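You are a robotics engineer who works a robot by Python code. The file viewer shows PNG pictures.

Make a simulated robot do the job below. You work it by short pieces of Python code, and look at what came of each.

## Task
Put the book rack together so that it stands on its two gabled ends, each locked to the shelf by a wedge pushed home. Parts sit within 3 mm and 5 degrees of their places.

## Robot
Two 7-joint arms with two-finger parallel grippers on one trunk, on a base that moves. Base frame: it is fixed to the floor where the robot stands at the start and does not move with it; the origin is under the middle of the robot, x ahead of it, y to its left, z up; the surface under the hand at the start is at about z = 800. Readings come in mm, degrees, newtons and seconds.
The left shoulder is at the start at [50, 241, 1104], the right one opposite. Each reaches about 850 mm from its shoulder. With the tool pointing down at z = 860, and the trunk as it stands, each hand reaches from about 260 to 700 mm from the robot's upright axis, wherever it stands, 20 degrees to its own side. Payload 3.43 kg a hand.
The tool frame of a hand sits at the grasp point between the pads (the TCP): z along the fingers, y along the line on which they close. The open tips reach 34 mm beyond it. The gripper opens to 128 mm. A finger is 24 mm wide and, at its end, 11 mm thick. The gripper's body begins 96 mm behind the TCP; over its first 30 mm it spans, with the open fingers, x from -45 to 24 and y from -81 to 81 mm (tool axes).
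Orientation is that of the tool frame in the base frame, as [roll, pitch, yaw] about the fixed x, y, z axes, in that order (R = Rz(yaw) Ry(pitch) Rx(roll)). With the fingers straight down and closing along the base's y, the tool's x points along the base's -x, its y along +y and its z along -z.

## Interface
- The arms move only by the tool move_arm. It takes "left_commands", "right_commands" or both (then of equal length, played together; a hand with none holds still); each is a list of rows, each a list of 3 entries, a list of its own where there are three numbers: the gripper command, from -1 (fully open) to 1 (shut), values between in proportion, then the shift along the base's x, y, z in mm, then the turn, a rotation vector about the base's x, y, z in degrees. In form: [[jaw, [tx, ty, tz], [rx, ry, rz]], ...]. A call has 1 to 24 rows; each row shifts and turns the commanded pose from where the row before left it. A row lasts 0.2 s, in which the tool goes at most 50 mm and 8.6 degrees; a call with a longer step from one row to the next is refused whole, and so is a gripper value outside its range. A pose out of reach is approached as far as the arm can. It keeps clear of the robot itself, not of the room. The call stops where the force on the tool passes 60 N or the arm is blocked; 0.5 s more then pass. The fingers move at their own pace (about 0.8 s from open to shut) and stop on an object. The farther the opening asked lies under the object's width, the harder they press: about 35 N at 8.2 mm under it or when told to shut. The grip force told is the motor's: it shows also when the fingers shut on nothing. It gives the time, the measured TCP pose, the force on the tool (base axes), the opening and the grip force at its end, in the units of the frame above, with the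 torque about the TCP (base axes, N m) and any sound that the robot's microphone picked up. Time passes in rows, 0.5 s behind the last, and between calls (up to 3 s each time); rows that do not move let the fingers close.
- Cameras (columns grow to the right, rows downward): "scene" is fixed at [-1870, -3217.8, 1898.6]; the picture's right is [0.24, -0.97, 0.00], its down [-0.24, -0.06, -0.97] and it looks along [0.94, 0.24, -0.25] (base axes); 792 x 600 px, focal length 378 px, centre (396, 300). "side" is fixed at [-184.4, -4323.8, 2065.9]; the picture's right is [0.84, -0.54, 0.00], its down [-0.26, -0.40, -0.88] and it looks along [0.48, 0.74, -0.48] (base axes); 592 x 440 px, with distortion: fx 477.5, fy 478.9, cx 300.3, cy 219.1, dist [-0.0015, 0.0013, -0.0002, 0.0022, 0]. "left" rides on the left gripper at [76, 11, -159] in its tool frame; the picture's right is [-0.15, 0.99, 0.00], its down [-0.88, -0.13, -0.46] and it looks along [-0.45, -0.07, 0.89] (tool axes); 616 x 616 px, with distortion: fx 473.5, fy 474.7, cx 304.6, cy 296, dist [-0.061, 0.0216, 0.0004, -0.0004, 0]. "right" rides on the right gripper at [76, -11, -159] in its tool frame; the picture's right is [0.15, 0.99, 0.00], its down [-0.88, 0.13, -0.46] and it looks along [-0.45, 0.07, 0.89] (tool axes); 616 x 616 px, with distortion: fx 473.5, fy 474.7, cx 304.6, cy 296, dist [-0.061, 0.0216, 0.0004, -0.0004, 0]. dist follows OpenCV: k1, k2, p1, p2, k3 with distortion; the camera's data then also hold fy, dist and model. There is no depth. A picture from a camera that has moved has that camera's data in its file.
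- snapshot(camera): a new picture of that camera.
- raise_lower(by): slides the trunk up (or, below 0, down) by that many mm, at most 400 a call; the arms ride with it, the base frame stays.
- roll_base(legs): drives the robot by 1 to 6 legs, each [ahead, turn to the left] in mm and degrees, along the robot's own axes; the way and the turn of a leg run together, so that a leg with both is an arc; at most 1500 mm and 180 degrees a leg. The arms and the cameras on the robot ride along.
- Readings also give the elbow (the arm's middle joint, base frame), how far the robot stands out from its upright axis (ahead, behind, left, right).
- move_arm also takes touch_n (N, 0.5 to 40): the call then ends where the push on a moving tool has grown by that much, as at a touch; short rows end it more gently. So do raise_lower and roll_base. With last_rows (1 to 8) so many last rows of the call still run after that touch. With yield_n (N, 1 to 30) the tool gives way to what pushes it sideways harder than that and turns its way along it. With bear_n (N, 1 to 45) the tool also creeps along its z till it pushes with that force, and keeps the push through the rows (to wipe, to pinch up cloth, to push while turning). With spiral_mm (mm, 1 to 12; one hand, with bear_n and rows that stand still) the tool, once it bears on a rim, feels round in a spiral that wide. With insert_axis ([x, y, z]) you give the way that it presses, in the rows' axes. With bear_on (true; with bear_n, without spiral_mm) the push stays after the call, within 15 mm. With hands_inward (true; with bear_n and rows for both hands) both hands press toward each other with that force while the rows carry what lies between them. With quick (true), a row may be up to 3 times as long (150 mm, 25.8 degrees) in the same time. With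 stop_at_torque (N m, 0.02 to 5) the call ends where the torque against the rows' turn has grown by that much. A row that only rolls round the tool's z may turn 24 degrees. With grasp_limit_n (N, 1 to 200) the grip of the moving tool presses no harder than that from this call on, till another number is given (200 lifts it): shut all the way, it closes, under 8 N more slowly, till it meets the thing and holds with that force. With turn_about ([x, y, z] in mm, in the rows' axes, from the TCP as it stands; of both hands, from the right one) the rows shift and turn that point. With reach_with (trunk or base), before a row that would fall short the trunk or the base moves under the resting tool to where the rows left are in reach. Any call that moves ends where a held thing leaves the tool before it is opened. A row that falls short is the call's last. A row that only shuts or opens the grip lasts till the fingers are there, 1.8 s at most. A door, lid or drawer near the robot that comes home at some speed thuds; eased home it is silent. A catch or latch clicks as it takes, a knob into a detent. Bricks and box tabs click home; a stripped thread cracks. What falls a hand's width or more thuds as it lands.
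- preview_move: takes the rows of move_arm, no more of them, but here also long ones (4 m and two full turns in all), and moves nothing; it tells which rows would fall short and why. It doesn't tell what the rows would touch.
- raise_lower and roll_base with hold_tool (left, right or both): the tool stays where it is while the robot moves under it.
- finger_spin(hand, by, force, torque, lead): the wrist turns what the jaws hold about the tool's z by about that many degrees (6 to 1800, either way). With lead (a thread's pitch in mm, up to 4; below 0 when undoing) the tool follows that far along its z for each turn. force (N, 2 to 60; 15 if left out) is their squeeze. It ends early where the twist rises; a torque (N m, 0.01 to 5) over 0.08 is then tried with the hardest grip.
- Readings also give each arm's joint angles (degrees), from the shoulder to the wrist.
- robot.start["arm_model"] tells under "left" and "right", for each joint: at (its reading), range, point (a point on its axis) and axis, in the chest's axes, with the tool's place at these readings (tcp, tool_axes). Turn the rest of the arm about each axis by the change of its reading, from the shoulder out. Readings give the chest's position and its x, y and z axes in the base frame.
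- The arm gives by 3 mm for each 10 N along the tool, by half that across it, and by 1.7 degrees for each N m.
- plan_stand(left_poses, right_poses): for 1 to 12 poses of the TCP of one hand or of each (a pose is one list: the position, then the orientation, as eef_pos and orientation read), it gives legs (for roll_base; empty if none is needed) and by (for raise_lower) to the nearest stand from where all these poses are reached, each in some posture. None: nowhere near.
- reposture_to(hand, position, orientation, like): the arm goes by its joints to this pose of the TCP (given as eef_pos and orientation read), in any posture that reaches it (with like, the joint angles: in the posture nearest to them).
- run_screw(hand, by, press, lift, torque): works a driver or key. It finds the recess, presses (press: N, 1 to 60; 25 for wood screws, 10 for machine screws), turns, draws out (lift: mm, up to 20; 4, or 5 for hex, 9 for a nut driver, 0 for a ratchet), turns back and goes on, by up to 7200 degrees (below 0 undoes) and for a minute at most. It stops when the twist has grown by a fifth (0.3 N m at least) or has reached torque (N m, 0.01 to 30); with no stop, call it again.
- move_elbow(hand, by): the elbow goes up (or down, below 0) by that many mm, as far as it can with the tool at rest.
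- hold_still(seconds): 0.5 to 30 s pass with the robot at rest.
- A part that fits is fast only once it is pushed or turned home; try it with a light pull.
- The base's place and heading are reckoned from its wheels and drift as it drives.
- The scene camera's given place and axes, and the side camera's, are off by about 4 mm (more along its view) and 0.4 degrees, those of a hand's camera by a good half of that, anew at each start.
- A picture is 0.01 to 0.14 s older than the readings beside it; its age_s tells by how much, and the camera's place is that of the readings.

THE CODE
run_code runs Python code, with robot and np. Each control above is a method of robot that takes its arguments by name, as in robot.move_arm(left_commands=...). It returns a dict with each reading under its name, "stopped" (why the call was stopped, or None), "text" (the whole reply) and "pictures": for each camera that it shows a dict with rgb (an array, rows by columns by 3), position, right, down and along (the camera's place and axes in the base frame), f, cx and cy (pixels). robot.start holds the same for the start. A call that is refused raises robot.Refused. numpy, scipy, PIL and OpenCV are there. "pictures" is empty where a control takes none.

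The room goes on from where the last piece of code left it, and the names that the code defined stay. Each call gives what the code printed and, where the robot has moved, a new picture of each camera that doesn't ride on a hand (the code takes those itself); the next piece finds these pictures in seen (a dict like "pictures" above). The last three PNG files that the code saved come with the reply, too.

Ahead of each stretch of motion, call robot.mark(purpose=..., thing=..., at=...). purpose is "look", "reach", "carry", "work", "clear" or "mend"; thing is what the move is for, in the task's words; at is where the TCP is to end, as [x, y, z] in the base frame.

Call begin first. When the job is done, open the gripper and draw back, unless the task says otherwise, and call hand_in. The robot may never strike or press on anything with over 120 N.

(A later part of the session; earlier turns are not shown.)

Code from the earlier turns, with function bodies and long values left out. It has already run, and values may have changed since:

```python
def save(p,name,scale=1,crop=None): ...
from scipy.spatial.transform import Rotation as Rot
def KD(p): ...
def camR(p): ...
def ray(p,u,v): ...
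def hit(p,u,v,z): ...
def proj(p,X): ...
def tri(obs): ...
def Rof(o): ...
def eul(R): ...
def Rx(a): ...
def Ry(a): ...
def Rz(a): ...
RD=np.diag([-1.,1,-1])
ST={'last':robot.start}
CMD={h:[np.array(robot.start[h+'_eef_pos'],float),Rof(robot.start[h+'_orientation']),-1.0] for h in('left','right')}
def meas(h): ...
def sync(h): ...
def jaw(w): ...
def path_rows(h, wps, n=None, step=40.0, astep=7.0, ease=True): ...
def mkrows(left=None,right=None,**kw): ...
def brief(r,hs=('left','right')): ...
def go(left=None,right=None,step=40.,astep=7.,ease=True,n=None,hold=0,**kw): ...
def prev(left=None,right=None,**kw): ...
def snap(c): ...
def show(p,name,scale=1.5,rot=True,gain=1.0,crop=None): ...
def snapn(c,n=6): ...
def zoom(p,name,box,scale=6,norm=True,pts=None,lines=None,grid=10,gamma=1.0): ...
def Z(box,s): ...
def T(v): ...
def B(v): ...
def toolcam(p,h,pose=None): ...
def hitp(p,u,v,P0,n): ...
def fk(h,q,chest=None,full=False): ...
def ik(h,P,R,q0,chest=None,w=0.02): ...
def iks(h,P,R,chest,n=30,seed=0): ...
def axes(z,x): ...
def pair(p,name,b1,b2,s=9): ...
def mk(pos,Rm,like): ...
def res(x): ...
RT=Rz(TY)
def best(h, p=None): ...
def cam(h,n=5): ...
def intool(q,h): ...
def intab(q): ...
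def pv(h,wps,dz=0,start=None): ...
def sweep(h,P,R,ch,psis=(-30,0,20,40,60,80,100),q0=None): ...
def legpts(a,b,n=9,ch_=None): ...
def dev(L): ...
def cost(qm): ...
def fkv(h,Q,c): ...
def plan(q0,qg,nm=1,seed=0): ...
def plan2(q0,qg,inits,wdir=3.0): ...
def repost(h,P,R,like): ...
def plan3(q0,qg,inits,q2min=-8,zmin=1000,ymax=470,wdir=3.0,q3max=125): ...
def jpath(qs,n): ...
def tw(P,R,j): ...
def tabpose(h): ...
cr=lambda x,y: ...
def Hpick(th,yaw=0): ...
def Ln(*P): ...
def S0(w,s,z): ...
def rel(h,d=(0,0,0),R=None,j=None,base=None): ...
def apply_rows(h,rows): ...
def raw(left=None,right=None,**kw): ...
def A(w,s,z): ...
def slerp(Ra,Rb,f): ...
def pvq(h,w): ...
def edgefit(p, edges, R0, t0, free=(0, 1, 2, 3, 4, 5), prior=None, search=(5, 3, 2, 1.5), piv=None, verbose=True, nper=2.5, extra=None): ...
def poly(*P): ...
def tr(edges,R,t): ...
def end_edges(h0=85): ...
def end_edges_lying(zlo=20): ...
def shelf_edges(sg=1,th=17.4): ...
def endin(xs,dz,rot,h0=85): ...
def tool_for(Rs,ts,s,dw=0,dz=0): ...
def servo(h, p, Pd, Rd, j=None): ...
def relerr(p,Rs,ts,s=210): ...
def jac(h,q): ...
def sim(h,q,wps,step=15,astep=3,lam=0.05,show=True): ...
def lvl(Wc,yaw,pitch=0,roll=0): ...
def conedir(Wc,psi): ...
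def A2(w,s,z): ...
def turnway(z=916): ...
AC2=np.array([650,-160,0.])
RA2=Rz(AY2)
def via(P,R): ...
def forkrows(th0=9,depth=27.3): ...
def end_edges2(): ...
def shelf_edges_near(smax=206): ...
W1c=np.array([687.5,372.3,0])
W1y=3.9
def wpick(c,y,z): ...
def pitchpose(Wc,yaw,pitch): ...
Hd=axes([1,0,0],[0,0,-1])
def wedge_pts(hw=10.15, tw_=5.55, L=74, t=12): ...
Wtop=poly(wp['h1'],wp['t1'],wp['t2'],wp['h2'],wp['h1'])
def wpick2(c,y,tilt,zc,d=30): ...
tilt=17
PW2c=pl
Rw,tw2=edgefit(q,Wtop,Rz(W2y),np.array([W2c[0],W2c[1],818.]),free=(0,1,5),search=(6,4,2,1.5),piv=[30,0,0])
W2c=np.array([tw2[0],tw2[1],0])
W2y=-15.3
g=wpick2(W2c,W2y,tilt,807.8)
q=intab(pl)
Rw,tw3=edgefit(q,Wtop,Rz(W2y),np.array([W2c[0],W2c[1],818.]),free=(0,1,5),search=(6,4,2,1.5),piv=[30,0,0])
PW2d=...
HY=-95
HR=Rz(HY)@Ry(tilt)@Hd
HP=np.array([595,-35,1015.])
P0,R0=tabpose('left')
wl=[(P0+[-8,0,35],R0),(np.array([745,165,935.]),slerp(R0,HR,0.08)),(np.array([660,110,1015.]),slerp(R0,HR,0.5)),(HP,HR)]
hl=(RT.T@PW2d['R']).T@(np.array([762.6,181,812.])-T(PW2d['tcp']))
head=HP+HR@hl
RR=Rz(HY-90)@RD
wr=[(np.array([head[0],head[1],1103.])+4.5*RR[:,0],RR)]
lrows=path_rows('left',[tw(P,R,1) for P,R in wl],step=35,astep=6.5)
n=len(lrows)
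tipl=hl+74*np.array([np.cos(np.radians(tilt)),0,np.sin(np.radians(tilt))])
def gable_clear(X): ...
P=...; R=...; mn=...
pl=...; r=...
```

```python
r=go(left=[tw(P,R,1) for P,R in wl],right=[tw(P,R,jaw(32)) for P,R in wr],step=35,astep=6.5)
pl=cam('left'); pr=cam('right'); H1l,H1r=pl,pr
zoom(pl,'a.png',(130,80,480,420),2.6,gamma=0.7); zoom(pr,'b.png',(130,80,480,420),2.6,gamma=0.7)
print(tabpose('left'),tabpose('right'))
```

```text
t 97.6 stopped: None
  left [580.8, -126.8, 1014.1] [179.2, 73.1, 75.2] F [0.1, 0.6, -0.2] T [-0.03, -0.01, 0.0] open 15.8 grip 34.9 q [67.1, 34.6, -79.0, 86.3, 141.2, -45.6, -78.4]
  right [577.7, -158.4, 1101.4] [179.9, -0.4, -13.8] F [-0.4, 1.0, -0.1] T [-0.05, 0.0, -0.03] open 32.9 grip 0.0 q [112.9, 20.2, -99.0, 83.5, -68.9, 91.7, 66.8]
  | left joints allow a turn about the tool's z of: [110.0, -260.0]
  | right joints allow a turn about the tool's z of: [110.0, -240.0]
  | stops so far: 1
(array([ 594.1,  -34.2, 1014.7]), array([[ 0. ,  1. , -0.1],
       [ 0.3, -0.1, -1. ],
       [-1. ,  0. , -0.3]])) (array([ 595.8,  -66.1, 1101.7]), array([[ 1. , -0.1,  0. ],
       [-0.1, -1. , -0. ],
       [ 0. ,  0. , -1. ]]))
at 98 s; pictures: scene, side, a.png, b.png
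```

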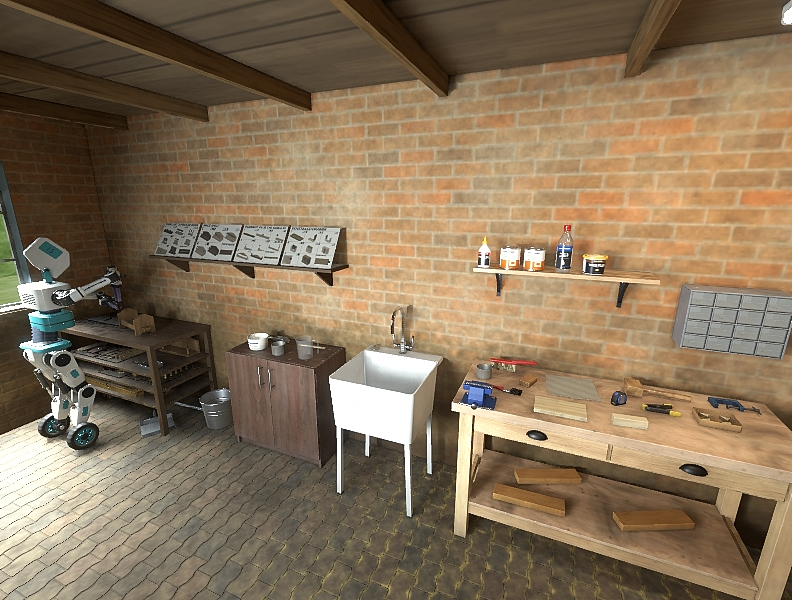

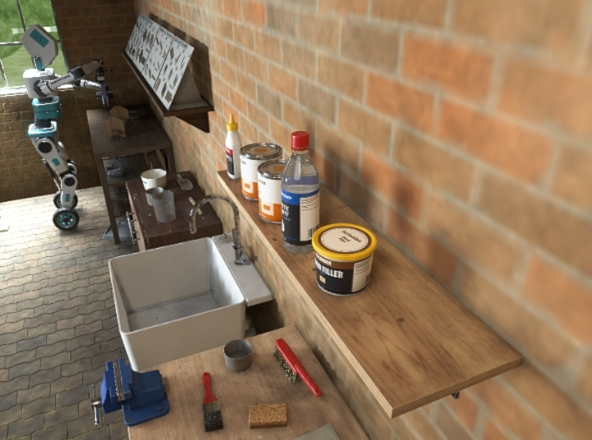

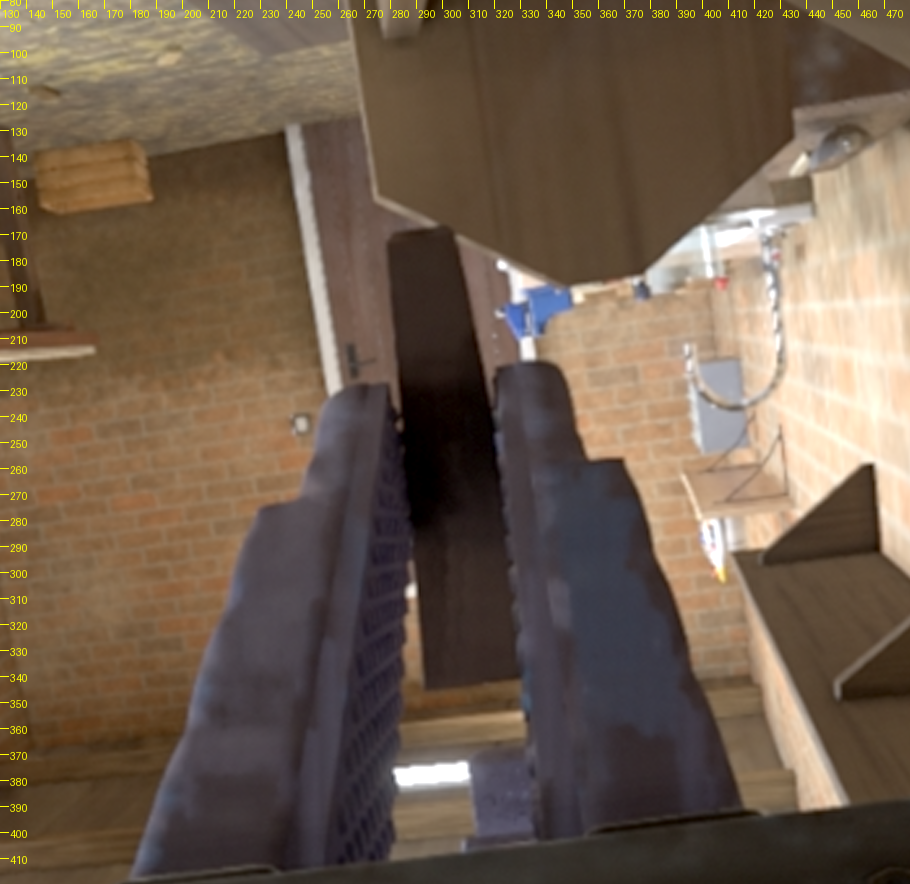

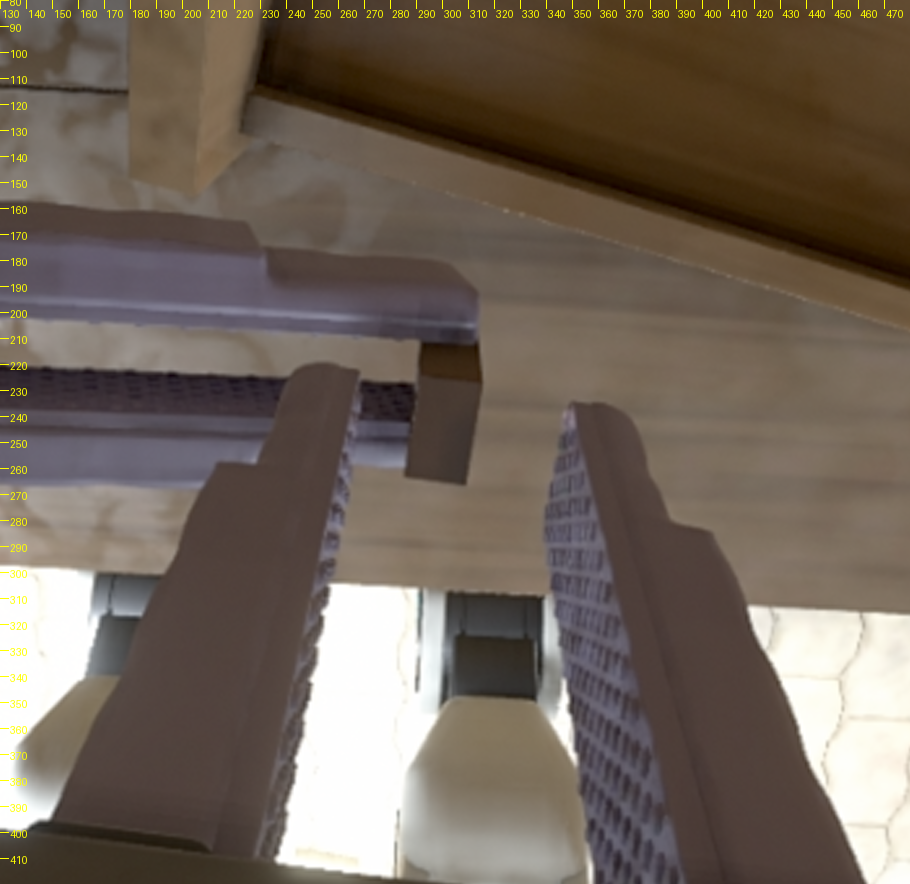

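```python
def wv(x,sy,sz): return np.array([x,sy*(10.15-x*4.6/74),sz*6.])
# left camera: face toward the camera
ct,st=np.cos(np.radians(tilt)),np.sin(np.radians(tilt))
Rwl0=np.array([[ct,0,st],[0,-1,0],[st,0,-ct]]).T   # columns a,b,c in left tool
print(np.linalg.det(Rwl0))
ql_=intool(H1l,'left')
eL=[(wv(0,1,1),wv(0,-1,1)),(wv(74,1,1),wv(74,-1,1)),(wv(50,1,1),wv(73,1,1)),(wv(50,-1,1),wv(73,-1,1)),(wv(1,1,1),wv(20,1,1))]
Rwl,twl=edgefit(ql_,eL,Rwl0,hl,free=(0,1,5),search=(5,3,2,1.5),piv=[35,0,0])
print('left tool',twl,Rwl[:,0])
zoom(ql_,'a.png',(240,150,380,420),3.3,lines=tr(eL,Rwl,twl),gamma=0.5)
# in right tool
Rwr0=H1r['R'].T@H1l['R']@Rwl; twr0=H1r['R'].T@(H1l['tcp']+H1l['R']@twl-H1r['tcp'])
with np.printoptions(precision=3): print('pred in right tool',twr0,'\n',Rwr0)
qr_=intool(H1r,'right')
sgn=1 if Rwr0[0,1]>0 else -1
eR=poly(wv(0,1,1),wv(0,1,-1),wv(0,-1,-1),wv(0,-1,1),wv(0,1,1))+[(wv(2,sgn,1),wv(20,sgn,1)),(wv(2,sgn,-1),wv(20,sgn,-1))]
Rwr,twr=edgefit(qr_,eR,Rwr0,twr0,free=(0,1,2,3),search=(7,4,2,1.5),prior=[2,4,4,2,2,2])
with np.printoptions(precision=3): print('fit in right tool',twr,'\n',Rwr)
zoom(qr_,'b.png',(250,180,360,290),8,lines=tr(eR,Rwr,twr),gamma=0.7)
```

```text
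0.9999999999999999
 fit [-0.25 -0.52 -0.11] +- [0.15 0.05 0.12] edge res [-1.23  1.23  0.19 -0.21  0.02]
left tool [-38.2  -0.1  20.8] [1.  0.  0.3]
pred in right tool [-5.137 -0.031 55.994] 
 [[ 0.    -1.     0.002]
 [ 0.001 -0.002 -1.   ]
 [ 1.     0.     0.001]]
 fit [-0.43  0.06  1.37 -0.43] +- [1.03 0.4  0.08 0.49] edge res [ 0.03  0.03  0.02  0.1   0.02 -0.14]
fit in right tool [-5.193 -1.398 55.565] 
 [[ 0.    -1.    -0.006]
 [ 0.001  0.006 -1.   ]
 [ 1.     0.     0.001]]
at 98 s; pictures: a.png, b.png
```

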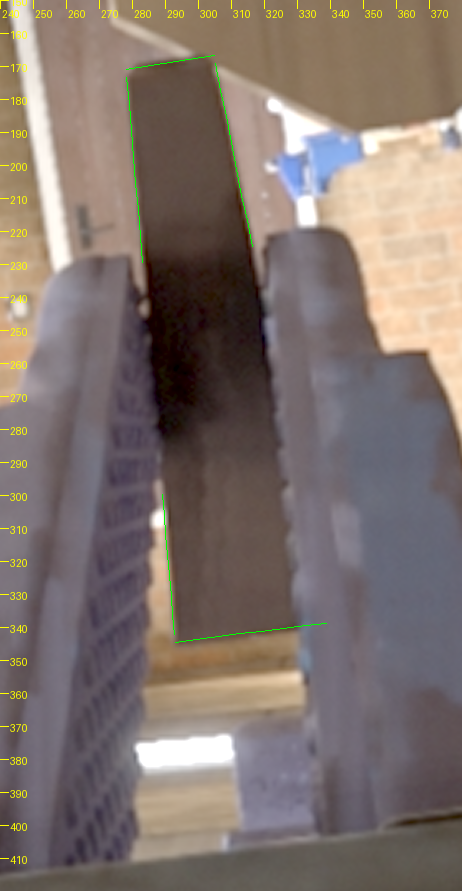

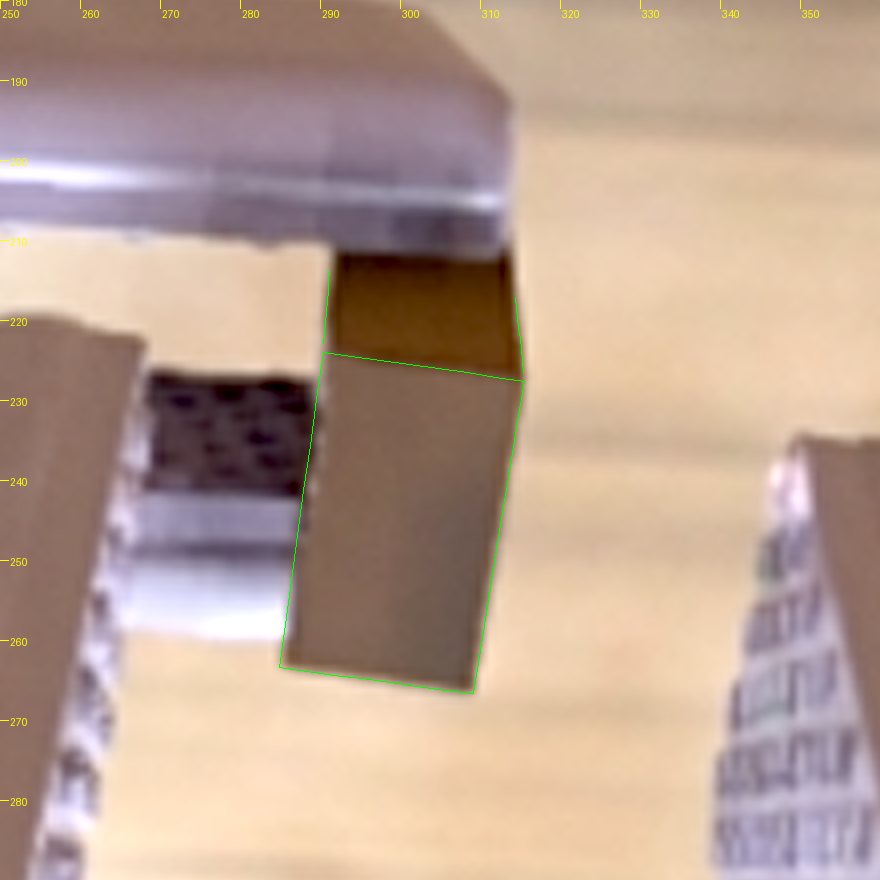

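```python
tgt=np.array([-4.5,0,23.])
d=H1r['R']@(twr-tgt)
robot.mark(purpose='reach',thing="first wedge's head in the left hand",at=[float(x) for x in CMD['right'][0]+d])
r=go(right=[(CMD['right'][0]+d,CMD['right'][1],CMD['right'][2])],n=4)
pr=cam('right'); qr_=intool(pr,'right')
eR2=poly(wv(0,1,1),wv(0,1,-1),wv(0,-1,-1),wv(0,-1,1),wv(0,1,1))+[(wv(2,sgn,1),wv(20,sgn,1)),(wv(2,sgn,-1),wv(20,sgn,-1))]
Rwr2,twr2=edgefit(qr_,eR2,Rwr,tgt,free=(0,1,2,3),search=(6,4,2,1.5),prior=[1.5,4,4,2,2,2])
print(twr2)
zoom(qr_,'b.png',(240,180,380,330),6,lines=tr(eR2,Rwr2,twr2),gamma=0.7)
pl=cam('left'); zoom(pl,'a.png',(240,250,380,420),5,gamma=0.5)
```

```text
t 98.7 stopped: None
  right [576.5, -155.8, 1069.0] [179.9, -0.4, -13.8] F [-0.3, 0.5, 0.8] T [-0.04, -0.02, 0.01] open 32.9 grip 0.0 q [110.1, 20.6, -100.5, 86.1, -71.3, 88.3, 68.4]
  | right joints allow a turn about the tool's z of: [130.0, -240.0]
  | stops so far: 1
 fit [ 0.57 -1.55 -0.86  0.38] +- [0.88 0.39 0.09 0.53] edge res [ 0.06  0.05  0.06  0.07  1.48 -0.15]
[-2.9  0.8 23.6]
at 99 s; pictures: scene, side, b.png, a.png
```

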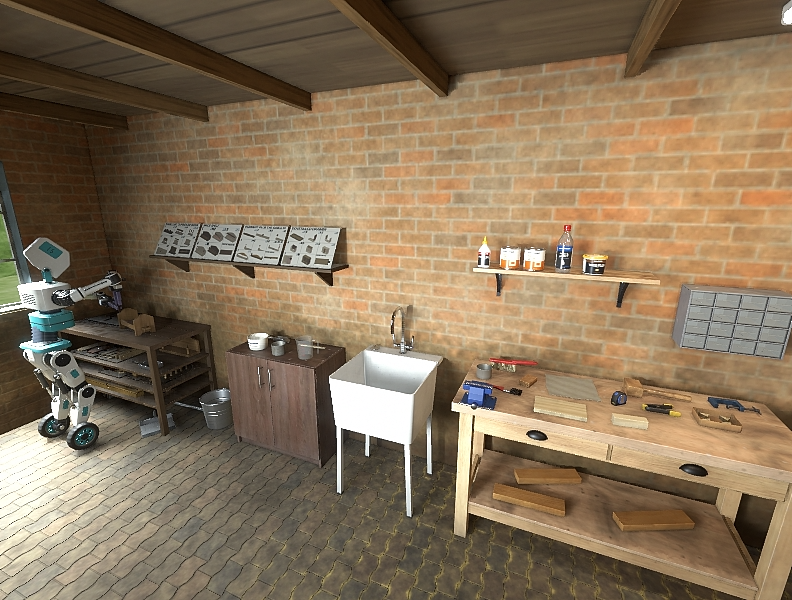

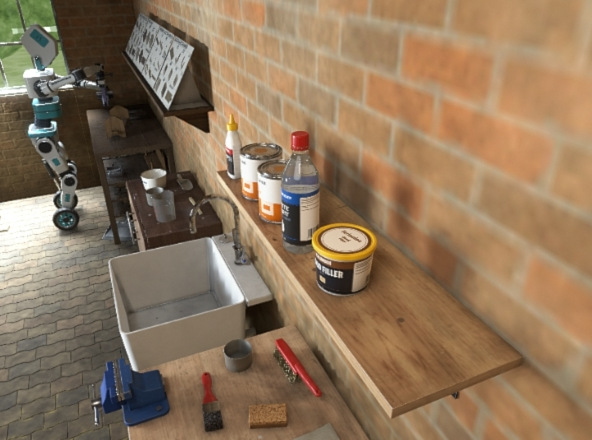

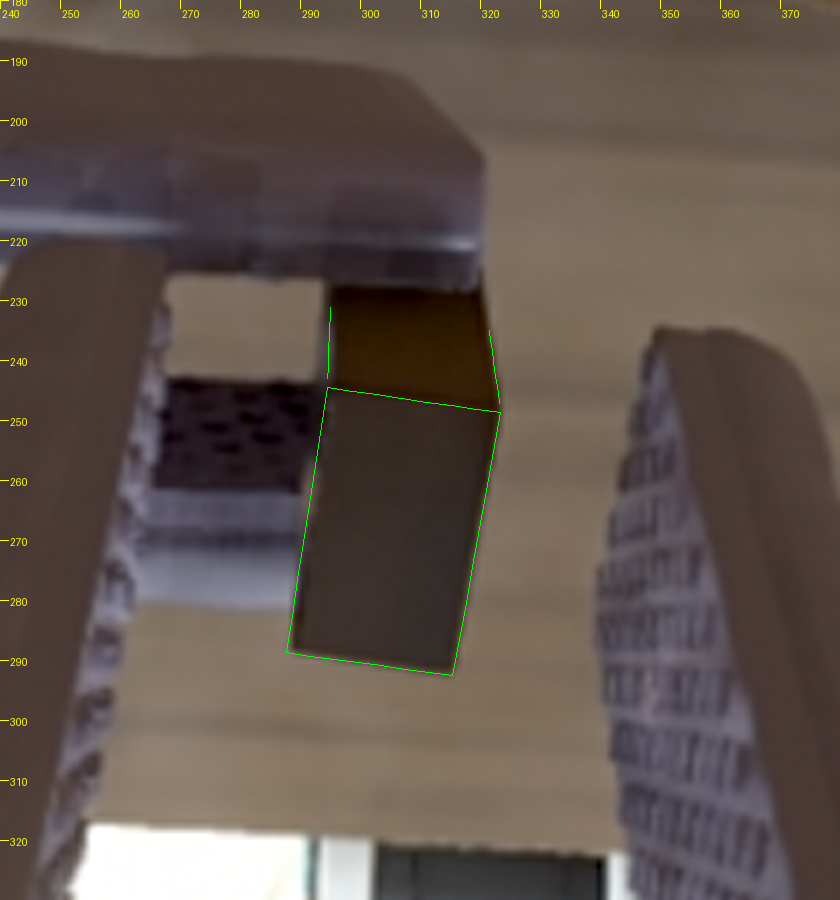

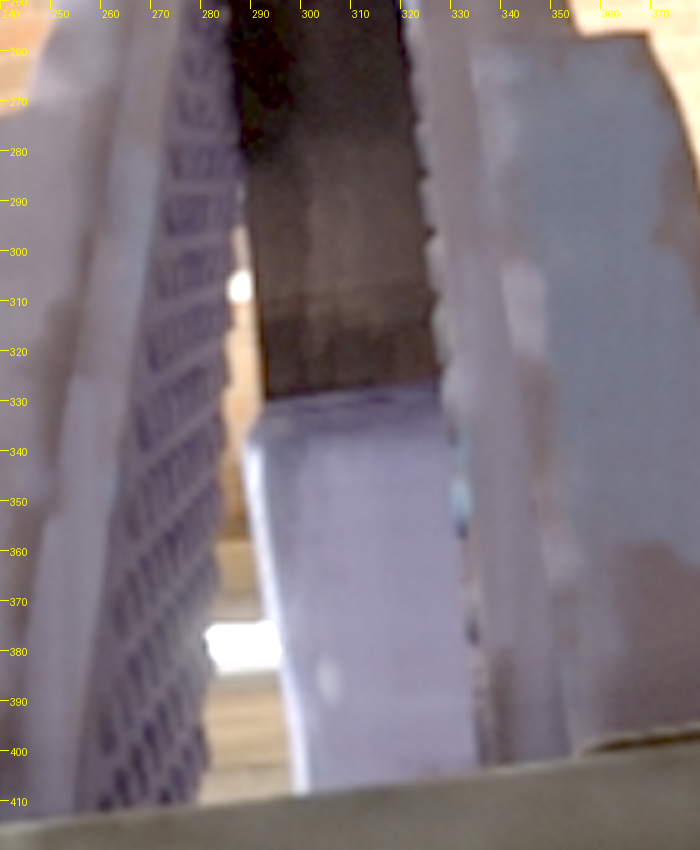

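```python
ql_=intool(pl,'left')
for (u,v,cz) in [(288.5,337,26.5),(298.5,408,27.5),(292,330,17),(327,326,17)]:
    X=hitp(ql_,u,v,twl+Rwl[:,2]*cz,Rwl[:,2]); print(Rwl.T@(X-twl))
print(Rwl.T@(hitp(ql_,292.5,344,twl+Rwl[:,2]*6,Rwl[:,2])-twl))
# right fingertips in the right tool, from the right camera
for u,v,y in [(267.5,222,-16.45),(349,234.5,16.45),(338.5,285,16.45)]:
    print(hitp(qr_,u,v,[0,y,0],np.array([0,1.,0])),hitp(qr_,u,v,[0,0,34],np.array([0,0,1.])))
```

```text
[ 9.   9.3 26.5]
[-20.4   9.5  27.5]
[ 9.3  8.5 17. ]
[ 9.1 -6.  17. ]
[ 0.3 10.4  6. ]
[ 22.7 -16.4   0.9] [ 11.6 -17.5  34. ]
[13.9 16.5 26.4] [11.3 17.6 34. ]
[-9.6 16.5 26.9] [-12.9  17.5  34. ]
at 99 s; pictures: none, as the robot has not moved
```

```python
d=pr['R']@np.array([2.7,0.7,0.3])
r=raw(right=[[CMD['right'][2],[float(x) for x in d],[0,0,0]],[1,[0,0,0],[0,0,0]]])
brief(r,('left',))
pr=cam('right'); qr_=intool(pr,'right')
Rwr2,twr2=edgefit(qr_,eR2[:4],Rwr,np.array([-5.6,0,23.3]),free=(0,1,2,3),search=(4,2,1.5),prior=[1.0,4,4,2,2,2])
print(twr2)
zoom(qr_,'b.png',(240,180,380,330),6,lines=tr(eR2,Rwr2,twr2),gamma=0.7)
pl=cam('left'); zoom(pl,'a.png',(240,150,380,420),3.3,gamma=0.5,lines=None)
Rwl2,twl2=edgefit(intool(pl,'left'),eL[1:],Rwl,twl,free=(0,1,5),search=(3,2,1.5),piv=[35,0,0])
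```

```text
t 99.6 stopped: None
  right [579.1, -156.7, 1067.9] [180.0, -0.4, -13.8] F [0.6, -0.4, -0.7] T [0.04, -0.02, 0.0] open 10.8 grip 34.8 q [110.0, 20.7, -100.5, 85.5, -71.4, 88.4, 67.8]
  | right joints allow a turn about the tool's z of: [130.0, -240.0]
  | stops so far: 1
t 99.6 stopped: None
  left [580.7, -127.1, 1014.0] [179.0, 73.1, 74.9] F [0.8, -1.3, 0.7] T [0.01, 0.01, 0.01] open 15.8 grip 35.3 q [67.1, 34.5, -79.0, 86.3, 141.2, -45.6, -78.4]
  | right joints allow a turn about the tool's z of: [130.0, -240.0]
  | stops so far: 1
 fit [-2.49 -0.93  0.32 -0.47] +- [1.33 0.61 0.16 0.89] edge res [-0.3   0.18 -0.34  2.56]
[-4.7 -0.3 20.8]
 fit [ 0.5  -0.02  0.12] +- [0.09 0.05 0.12] edge res [ 0.05  0.12 -0.16  0.  ]
at 100 s; pictures: scene, side, b.png, a.png
```

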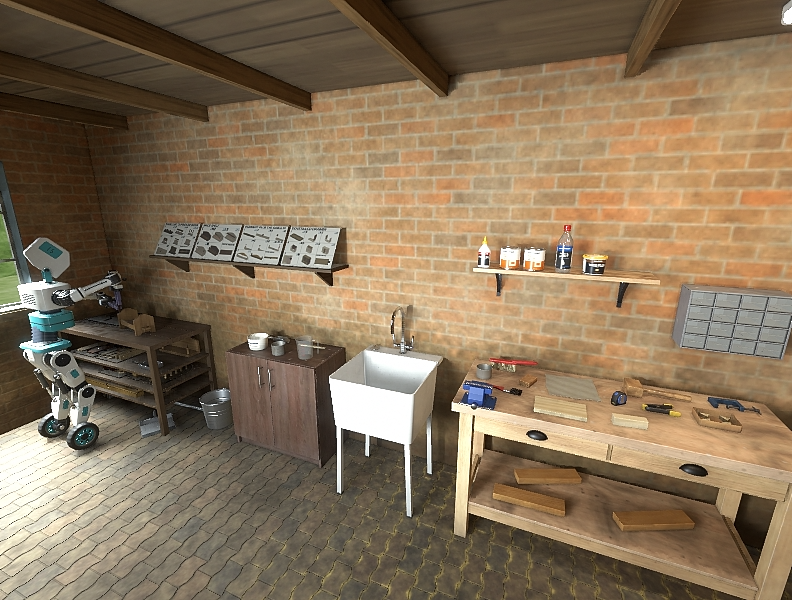

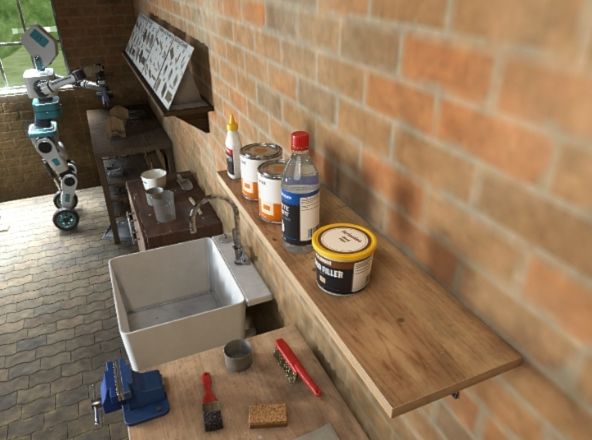

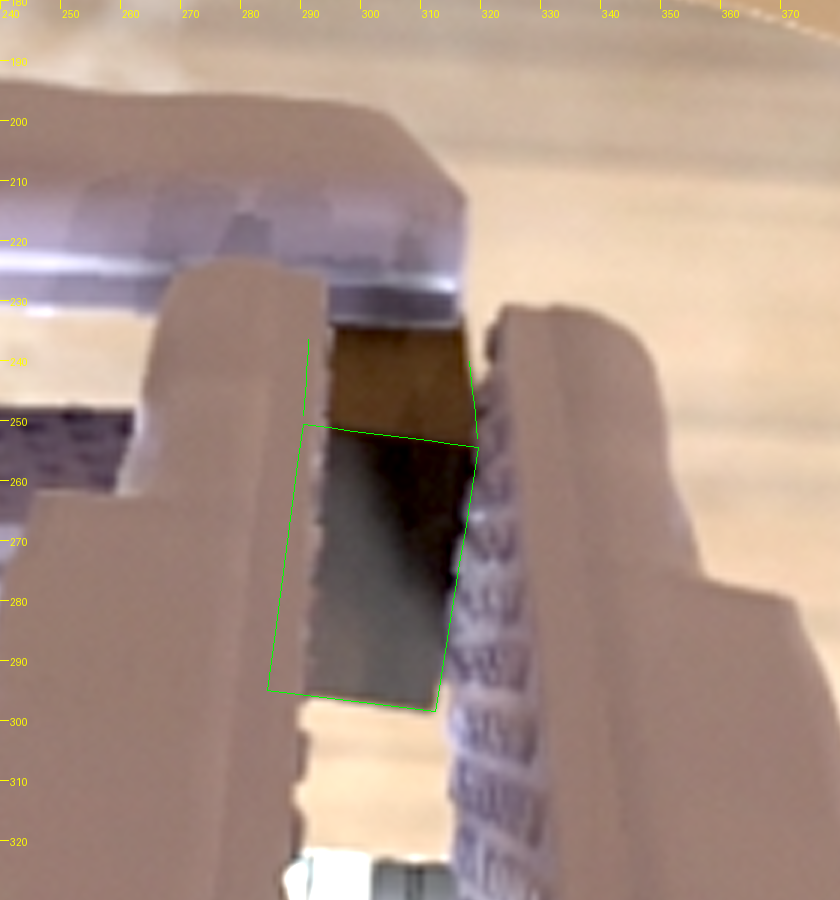

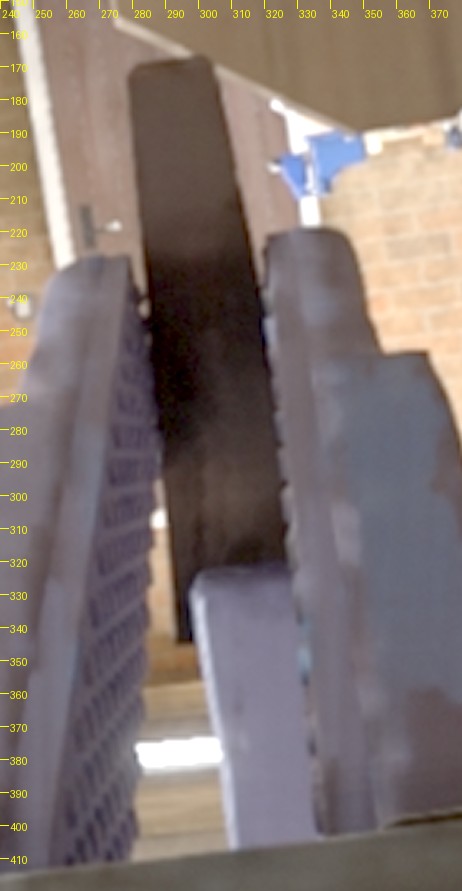

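```python
d=-55*CMD['left'][1][:,2]
robot.mark(purpose='clear',thing='first wedge, now in the right hand',at=[float(x) for x in CMD['left'][0]+d])
j=jaw(42)
r=raw(left=[[j,[0,0,0],[0,0,0]]]+[[j,[float(x) for x in d*f],[0,0,0]] for f in (0.25,0.45,0.3)])
brief(r,('right',))
pl=cam('left'); pr=cam('right'); H2l,H2r=pl,pr
zoom(pl,'a.png',(200,100,420,420),3,gamma=0.6); zoom(pr,'b.png',(240,180,380,330),6,gamma=0.7)
```

```text
t 101.3 stopped: None
  left [593.7, -76.7, 1029.8] [178.9, 73.1, 74.9] F [-0.2, 0.0, 0.5] T [0.0, 0.01, -0.02] open 42.0 grip 0.1 q [66.6, 41.0, -75.3, 87.6, 142.4, -51.8, -78.9]
  | left joints allow a turn about the tool's z of: [110.0, -260.0]
  | stops so far: 1
t 101.3 stopped: None
  right [579.1, -158.5, 1068.9] [179.9, -0.4, -13.8] F [0.2, -0.1, -0.1] T [-0.02, -0.02, -0.03] open 10.8 grip 35.3 q [110.0, 20.7, -100.5, 85.5, -71.4, 88.4, 67.8]
  | left joints allow a turn about the tool's z of: [110.0, -260.0]
  | stops so far: 1
at 101 s; pictures: scene, side, a.png, b.png
```

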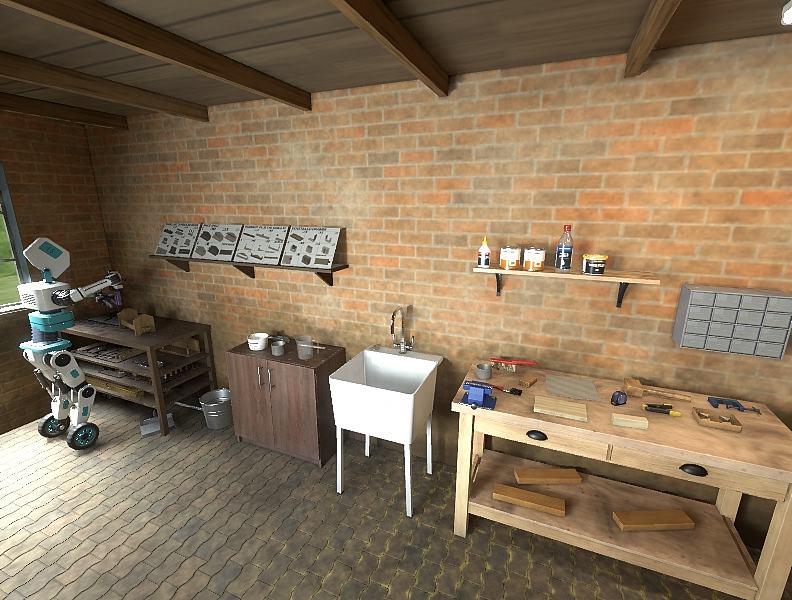

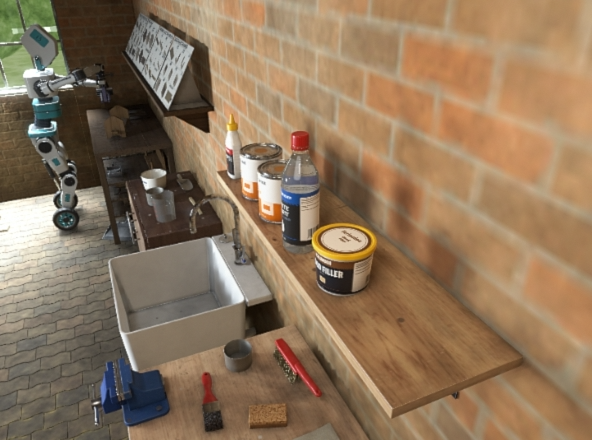

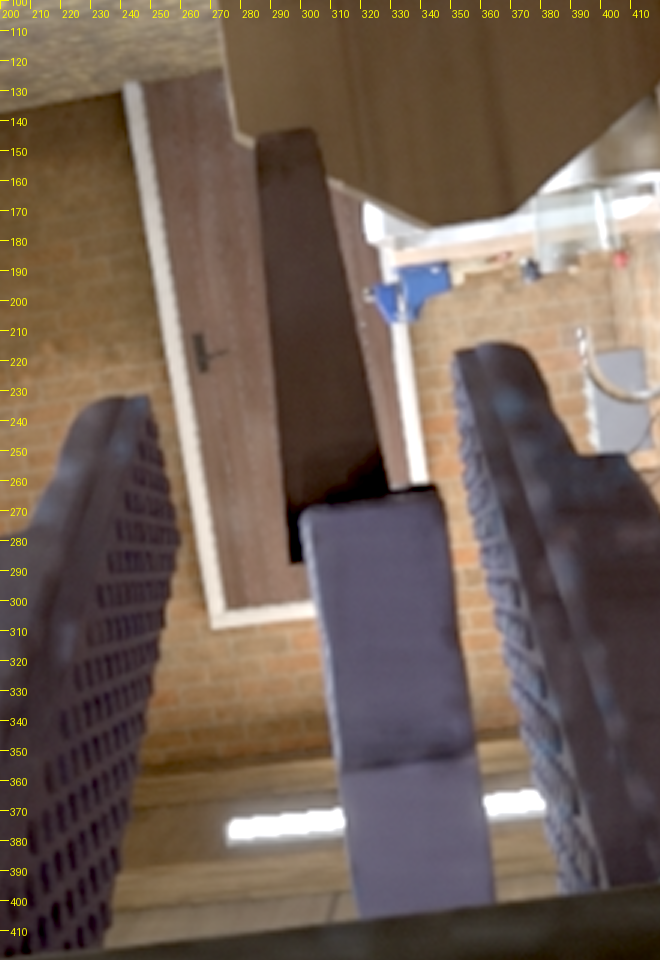

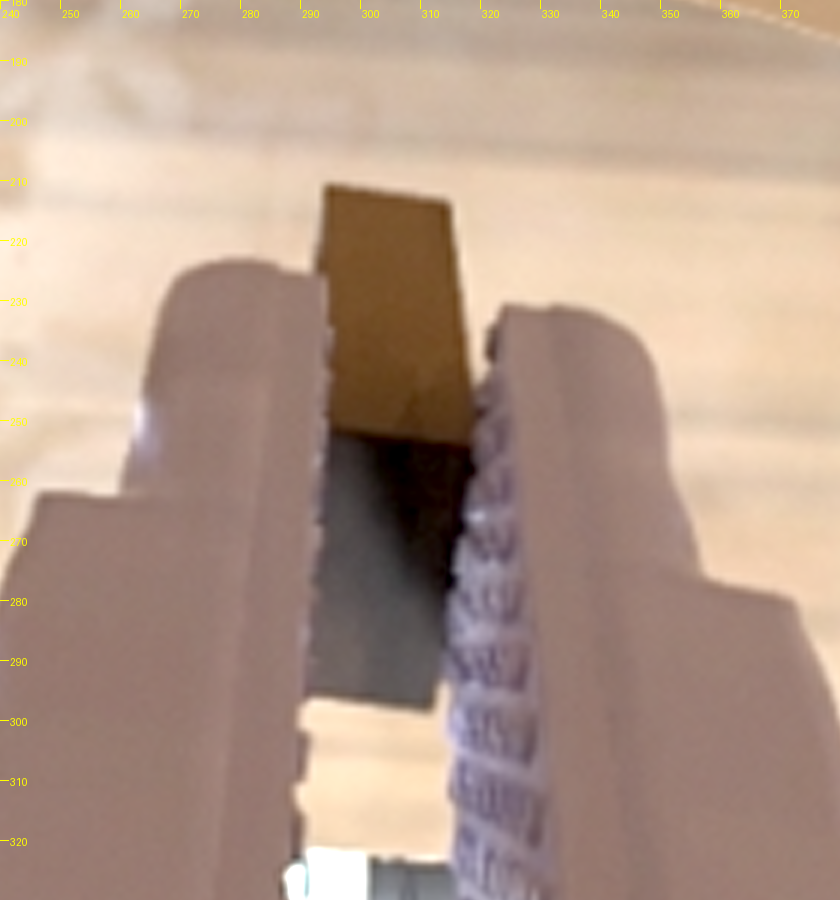

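```python
ql_=intool(H2l,'left')
Rg=H2l['R'].T@H1l['R']@Rwl; tg=H2l['R'].T@(H1l['tcp']+H1l['R']@twl-H2l['tcp'])
eL2=[(wv(74,1,1),wv(74,-1,1)),(wv(16,1,1),wv(73,1,1)),(wv(16,-1,1),wv(73,-1,1)),(wv(0,1,1),wv(0,0.6,1))]
Rg,tg=edgefit(ql_,eL2,Rg,tg,free=(0,1,5),search=(4,2,1.5),piv=[35,0,0])
for (u,v,cz) in [(302,269,6),(346,261,6),(300,272,15),(346.5,266,15),(319,405,21),(365,400,21)]:
    print('finger',Rg.T@(hitp(ql_,u,v,tg+Rg[:,2]*cz,Rg[:,2])-tg))
with np.printoptions(precision=3): print('via left: in right tool',H2r['R'].T@(H2l['tcp']+H2l['R']@tg-H2r['tcp']),'\n',H2r['R'].T@H2l['R']@Rg)
qr_=intool(H2r,'right')
eW=[(wv(0,sgn,1),wv(0,sgn,-0.6)),(wv(0,-sgn,0.6),wv(0,-sgn,-0.7)),(wv(74,sgn,1),wv(74,sgn,-1)),(wv(45,sgn,1),wv(74,sgn,1)),(wv(10,sgn,-1),wv(74,sgn,-1))]
R00=np.array([[0,-1,0],[0,0,-1],[1,0,0.]])
Rw1,tw1_=edgefit(qr_,eW,R00,np.array([-5.6,-0.3,22.8]),free=(0,1,2,3,4,5),search=(4,2,1.5),prior=[0.5,3,0.5,0.7,0.7,2])
with np.printoptions(precision=3): print(tw1_,'\n',Rw1,'tip',tw1_+74*Rw1[:,0])
zoom(qr_,'b.png',(270,195,340,310),8,lines=tr(eW,Rw1,tw1_),gamma=0.7)
zoom(ql_,'a.png',(260,130,380,310),5,lines=tr(eL2,Rg,tg),gamma=0.6)
```

```text
fit [ 0.78 -0.26  0.5 ] +- [0.12 0.09 0.33] edge res [ 0.36  0.16 -0.11 -0.86]
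finger [9.4 5.9 6. ]
finger [ 10.3 -17.9   6. ]
finger [ 9.1  6.5 15. ]
finger [  8.7 -17.6  15. ]
finger [-61.8   6.9  21. ]
finger [-62.3 -17.6  21. ]
via left: in right tool [-5.718  0.815 24.571] 
 [[-0.008 -1.     0.001]
 [ 0.001 -0.001 -1.   ]
 [ 1.    -0.008  0.001]]
 fit [-0.73 -0.4   0.01  0.11  0.26  0.63] +- [0.82 0.37 0.24 0.64 0.24 0.14] edge res [ 0.33 -0.3   0.04 -0.09  0.02]
[-5.205 -0.314 22.072] 
 [[-0.011 -1.     0.002]
 [ 0.004 -0.002 -1.   ]
 [ 1.    -0.011  0.005]] tip [-6.022  0.018 96.067]
at 101 s; pictures: b.png, a.png
```

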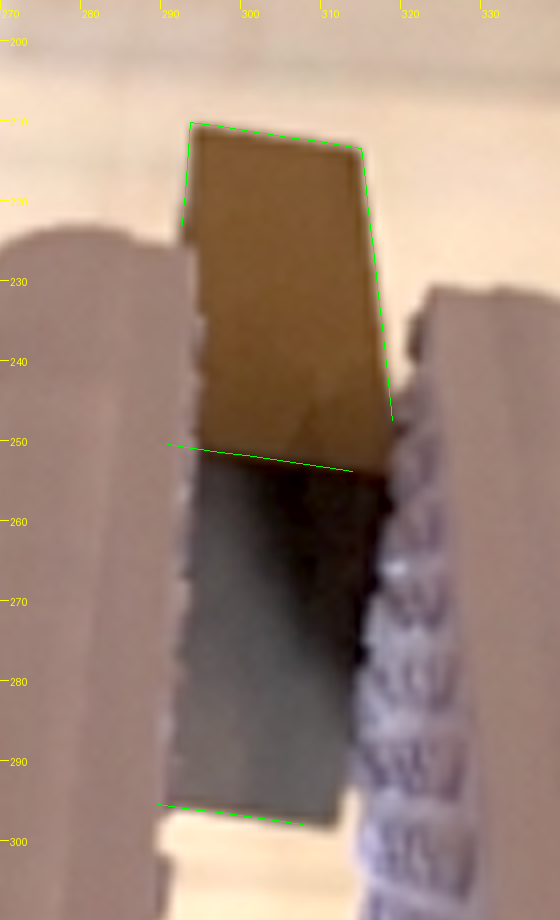

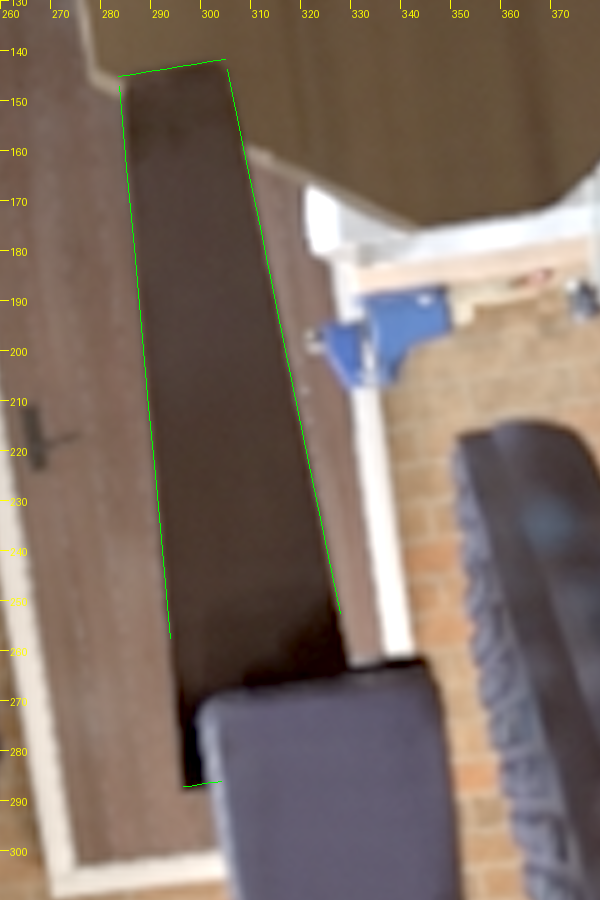

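```python
WR=(Rw1.copy(),np.array([-5.4,-0.25,23.0]))   # wedge in right tool
def wedge_pose(side,g,ztip,w=0,lean=3.55,RA=None,AC=None):
    RA=RA2 if RA is None else RA; AC=AC2 if AC is None else AC
    o=RA@np.array([0,side,0.]); up=RA@np.array([0,0,1.]); L=np.radians(lean)
    a=-up*np.cos(L)-o*np.sin(L); b=-o*np.cos(L)+up*np.sin(L); Rw=np.array([a,b,np.cross(a,b)]).T
    tip=AC+RA@np.array([w,side*(168+g+5.55),ztip])
    Rt=Rw@WR[0].T; head=tip-74*a
    return head-Rt@WR[1],Rt
hov=wedge_pose(-1,7,882,w=1); print(hov)
Pr,Rr=tabpose('right')
top=wedge_pose(-1,20,996,w=1)
wr=[(np.array([600,-190,1097.]),slerp(Rr,hov[1],0.45)),(top[0],slerp(Rr,hov[1],0.93)),(wedge_pose(-1,14,945,w=1)[0],hov[1]),hov]
o=sim('right',ST['last']['right_joint angles'],wr+[wedge_pose(-1,0,808)]); print(pvq('right',wr+[wedge_pose(-1,0,800)]))
Pl,Rl=tabpose('left')
for t1 in (8,14):
    look1=wpick2(W1c,W1y,t1,860); g1=wpick2(W1c,W1y,t1,807.8)
    wl=[(np.array([640,150,1030.]),slerp(Rl,look1[1],0.35)),(np.array([700,300,975.]),slerp(Rl,look1[1],0.78)),look1]
    print(t1,look1[0],pvq('left',wl+[g1])); o=sim('left',ST['last']['left_joint angles'],wl+[g1])
```

```text
(array([ 610.8, -347.6,  978.6]), array([[-0.2, -1. ,  0. ],
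       [-1. ,  0.2,  0. ],
       [-0.1, -0. , -1. ]]))
    [ 117.   39. -105.   90.  -68.   92.   98.] elbow [ 391. -411. 1313.]
    [ 120.   56. -112.   84.  -72.   94.  120.] elbow [ 327. -480. 1291.]
    [ 116.   58. -114.   87.  -74.   87.  129.] elbow [ 329. -484. 1276.]
    [ 110.   57. -116.   89.  -77.   79.  130.] elbow [ 337. -483. 1256.]
    [ 102.   55. -119.   88.  -80.   69.  131.] elbow [ 350. -478. 1232.]
every row is in reach
8 [724.6 374.8 895.3] every row is in reach
    [  83.   38.  -79.   64.  129.  -88. -102.] elbow [ 417.  425. 1174.]
    [  90.   36.  -89.   53.  102.  -91. -144.] elbow [ 424.  418. 1201.]
    [  84.   42.  -94.   60.   87.  -73. -158.] elbow [ 404.  444. 1177.]
    [  79.   40.  -95.   56.   87.  -68. -159.] elbow [ 408.  434. 1153.]
14 [720.8 374.6 895.9] every row is in reach
    [  83.   39.  -79.   67.  128.  -85. -101.] elbow [ 413.  431. 1176.]
    [  89.   41.  -88.   62.  100.  -86. -140.] elbow [ 410.  437. 1201.]
    [  84.   48.  -94.   70.   82.  -68. -151.] elbow [ 384.  467. 1177.]
    [  78.   46.  -95.   67.   81.  -62. -152.] elbow [ 388.  458. 1155.]
at 101 s; pictures: scene, side
```

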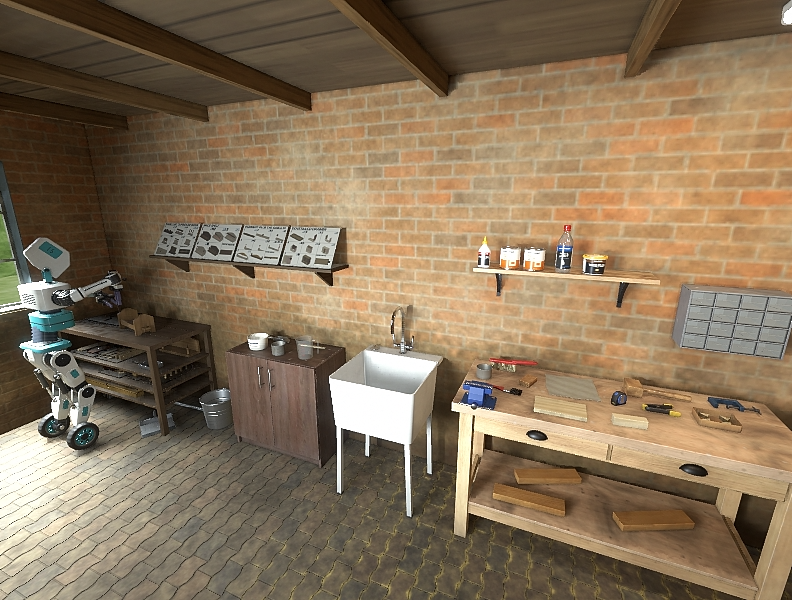

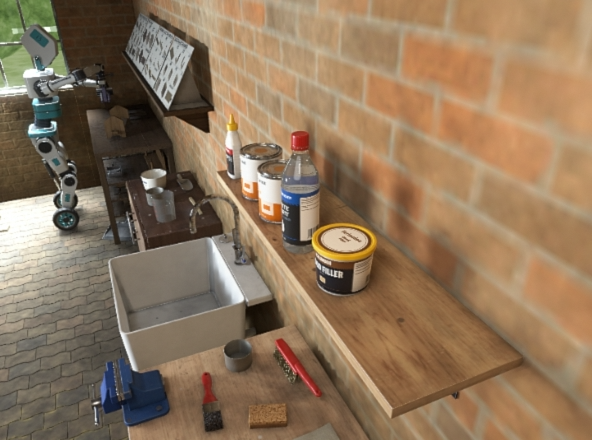

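```python
t1=12
look1=wpick2(W1c,W1y,t1,855)
wl=[(np.array([640,150,1030.]),slerp(Rl,look1[1],0.35)),(np.array([700,300,975.]),slerp(Rl,look1[1],0.78)),look1]
robot.mark(purpose='carry',thing='first wedge to the hole in the right-hand tenon',at=[float(x) for x in B(hov[0])])
r=go(left=[tw(P,R,jaw(42)) for P,R in wl],right=[tw(P,R,1) for P,R in wr],step=32,astep=6.5)
pl=cam('left'); pr=cam('right'); I1=pr; PW1a=pl
zoom(pl,'a.png',(100,50,500,420),2.2,gamma=0.7,grid=20); zoom(pr,'b.png',(180,100,440,340),4,gamma=0.7)
print(tabpose('right'))
```

```text
t 105.6 stopped: None
  left [769.6, 258.9, 891.7] [179.7, -12.0, -5.3] F [0.5, -0.7, 0.5] T [0.03, -0.03, 0.03] open 42.0 grip 0.1 q [81.0, 46.3, -92.0, 66.7, 82.5, -68.8, -154.2]
  right [549.4, -438.1, 977.5] [-179.7, 2.7, -110.8] F [-0.1, -0.5, 0.0] T [0.02, 0.0, -0.01] open 10.8 grip 35.2 q [108.8, 57.1, -116.5, 89.1, -77.6, 77.7, 130.1]
  | left joints allow a turn about the tool's z of: [10.0, -330.0]
  | right joints allow a turn about the tool's z of: [40.0, -300.0]
  | stops so far: 1
(array([ 611.1, -346.5,  977.5]), array([[-0.2, -1. ,  0. ],
       [-1. ,  0.2,  0. ],
       [-0. , -0. , -1. ]]))
at 106 s; pictures: scene, side, a.png, b.png
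```

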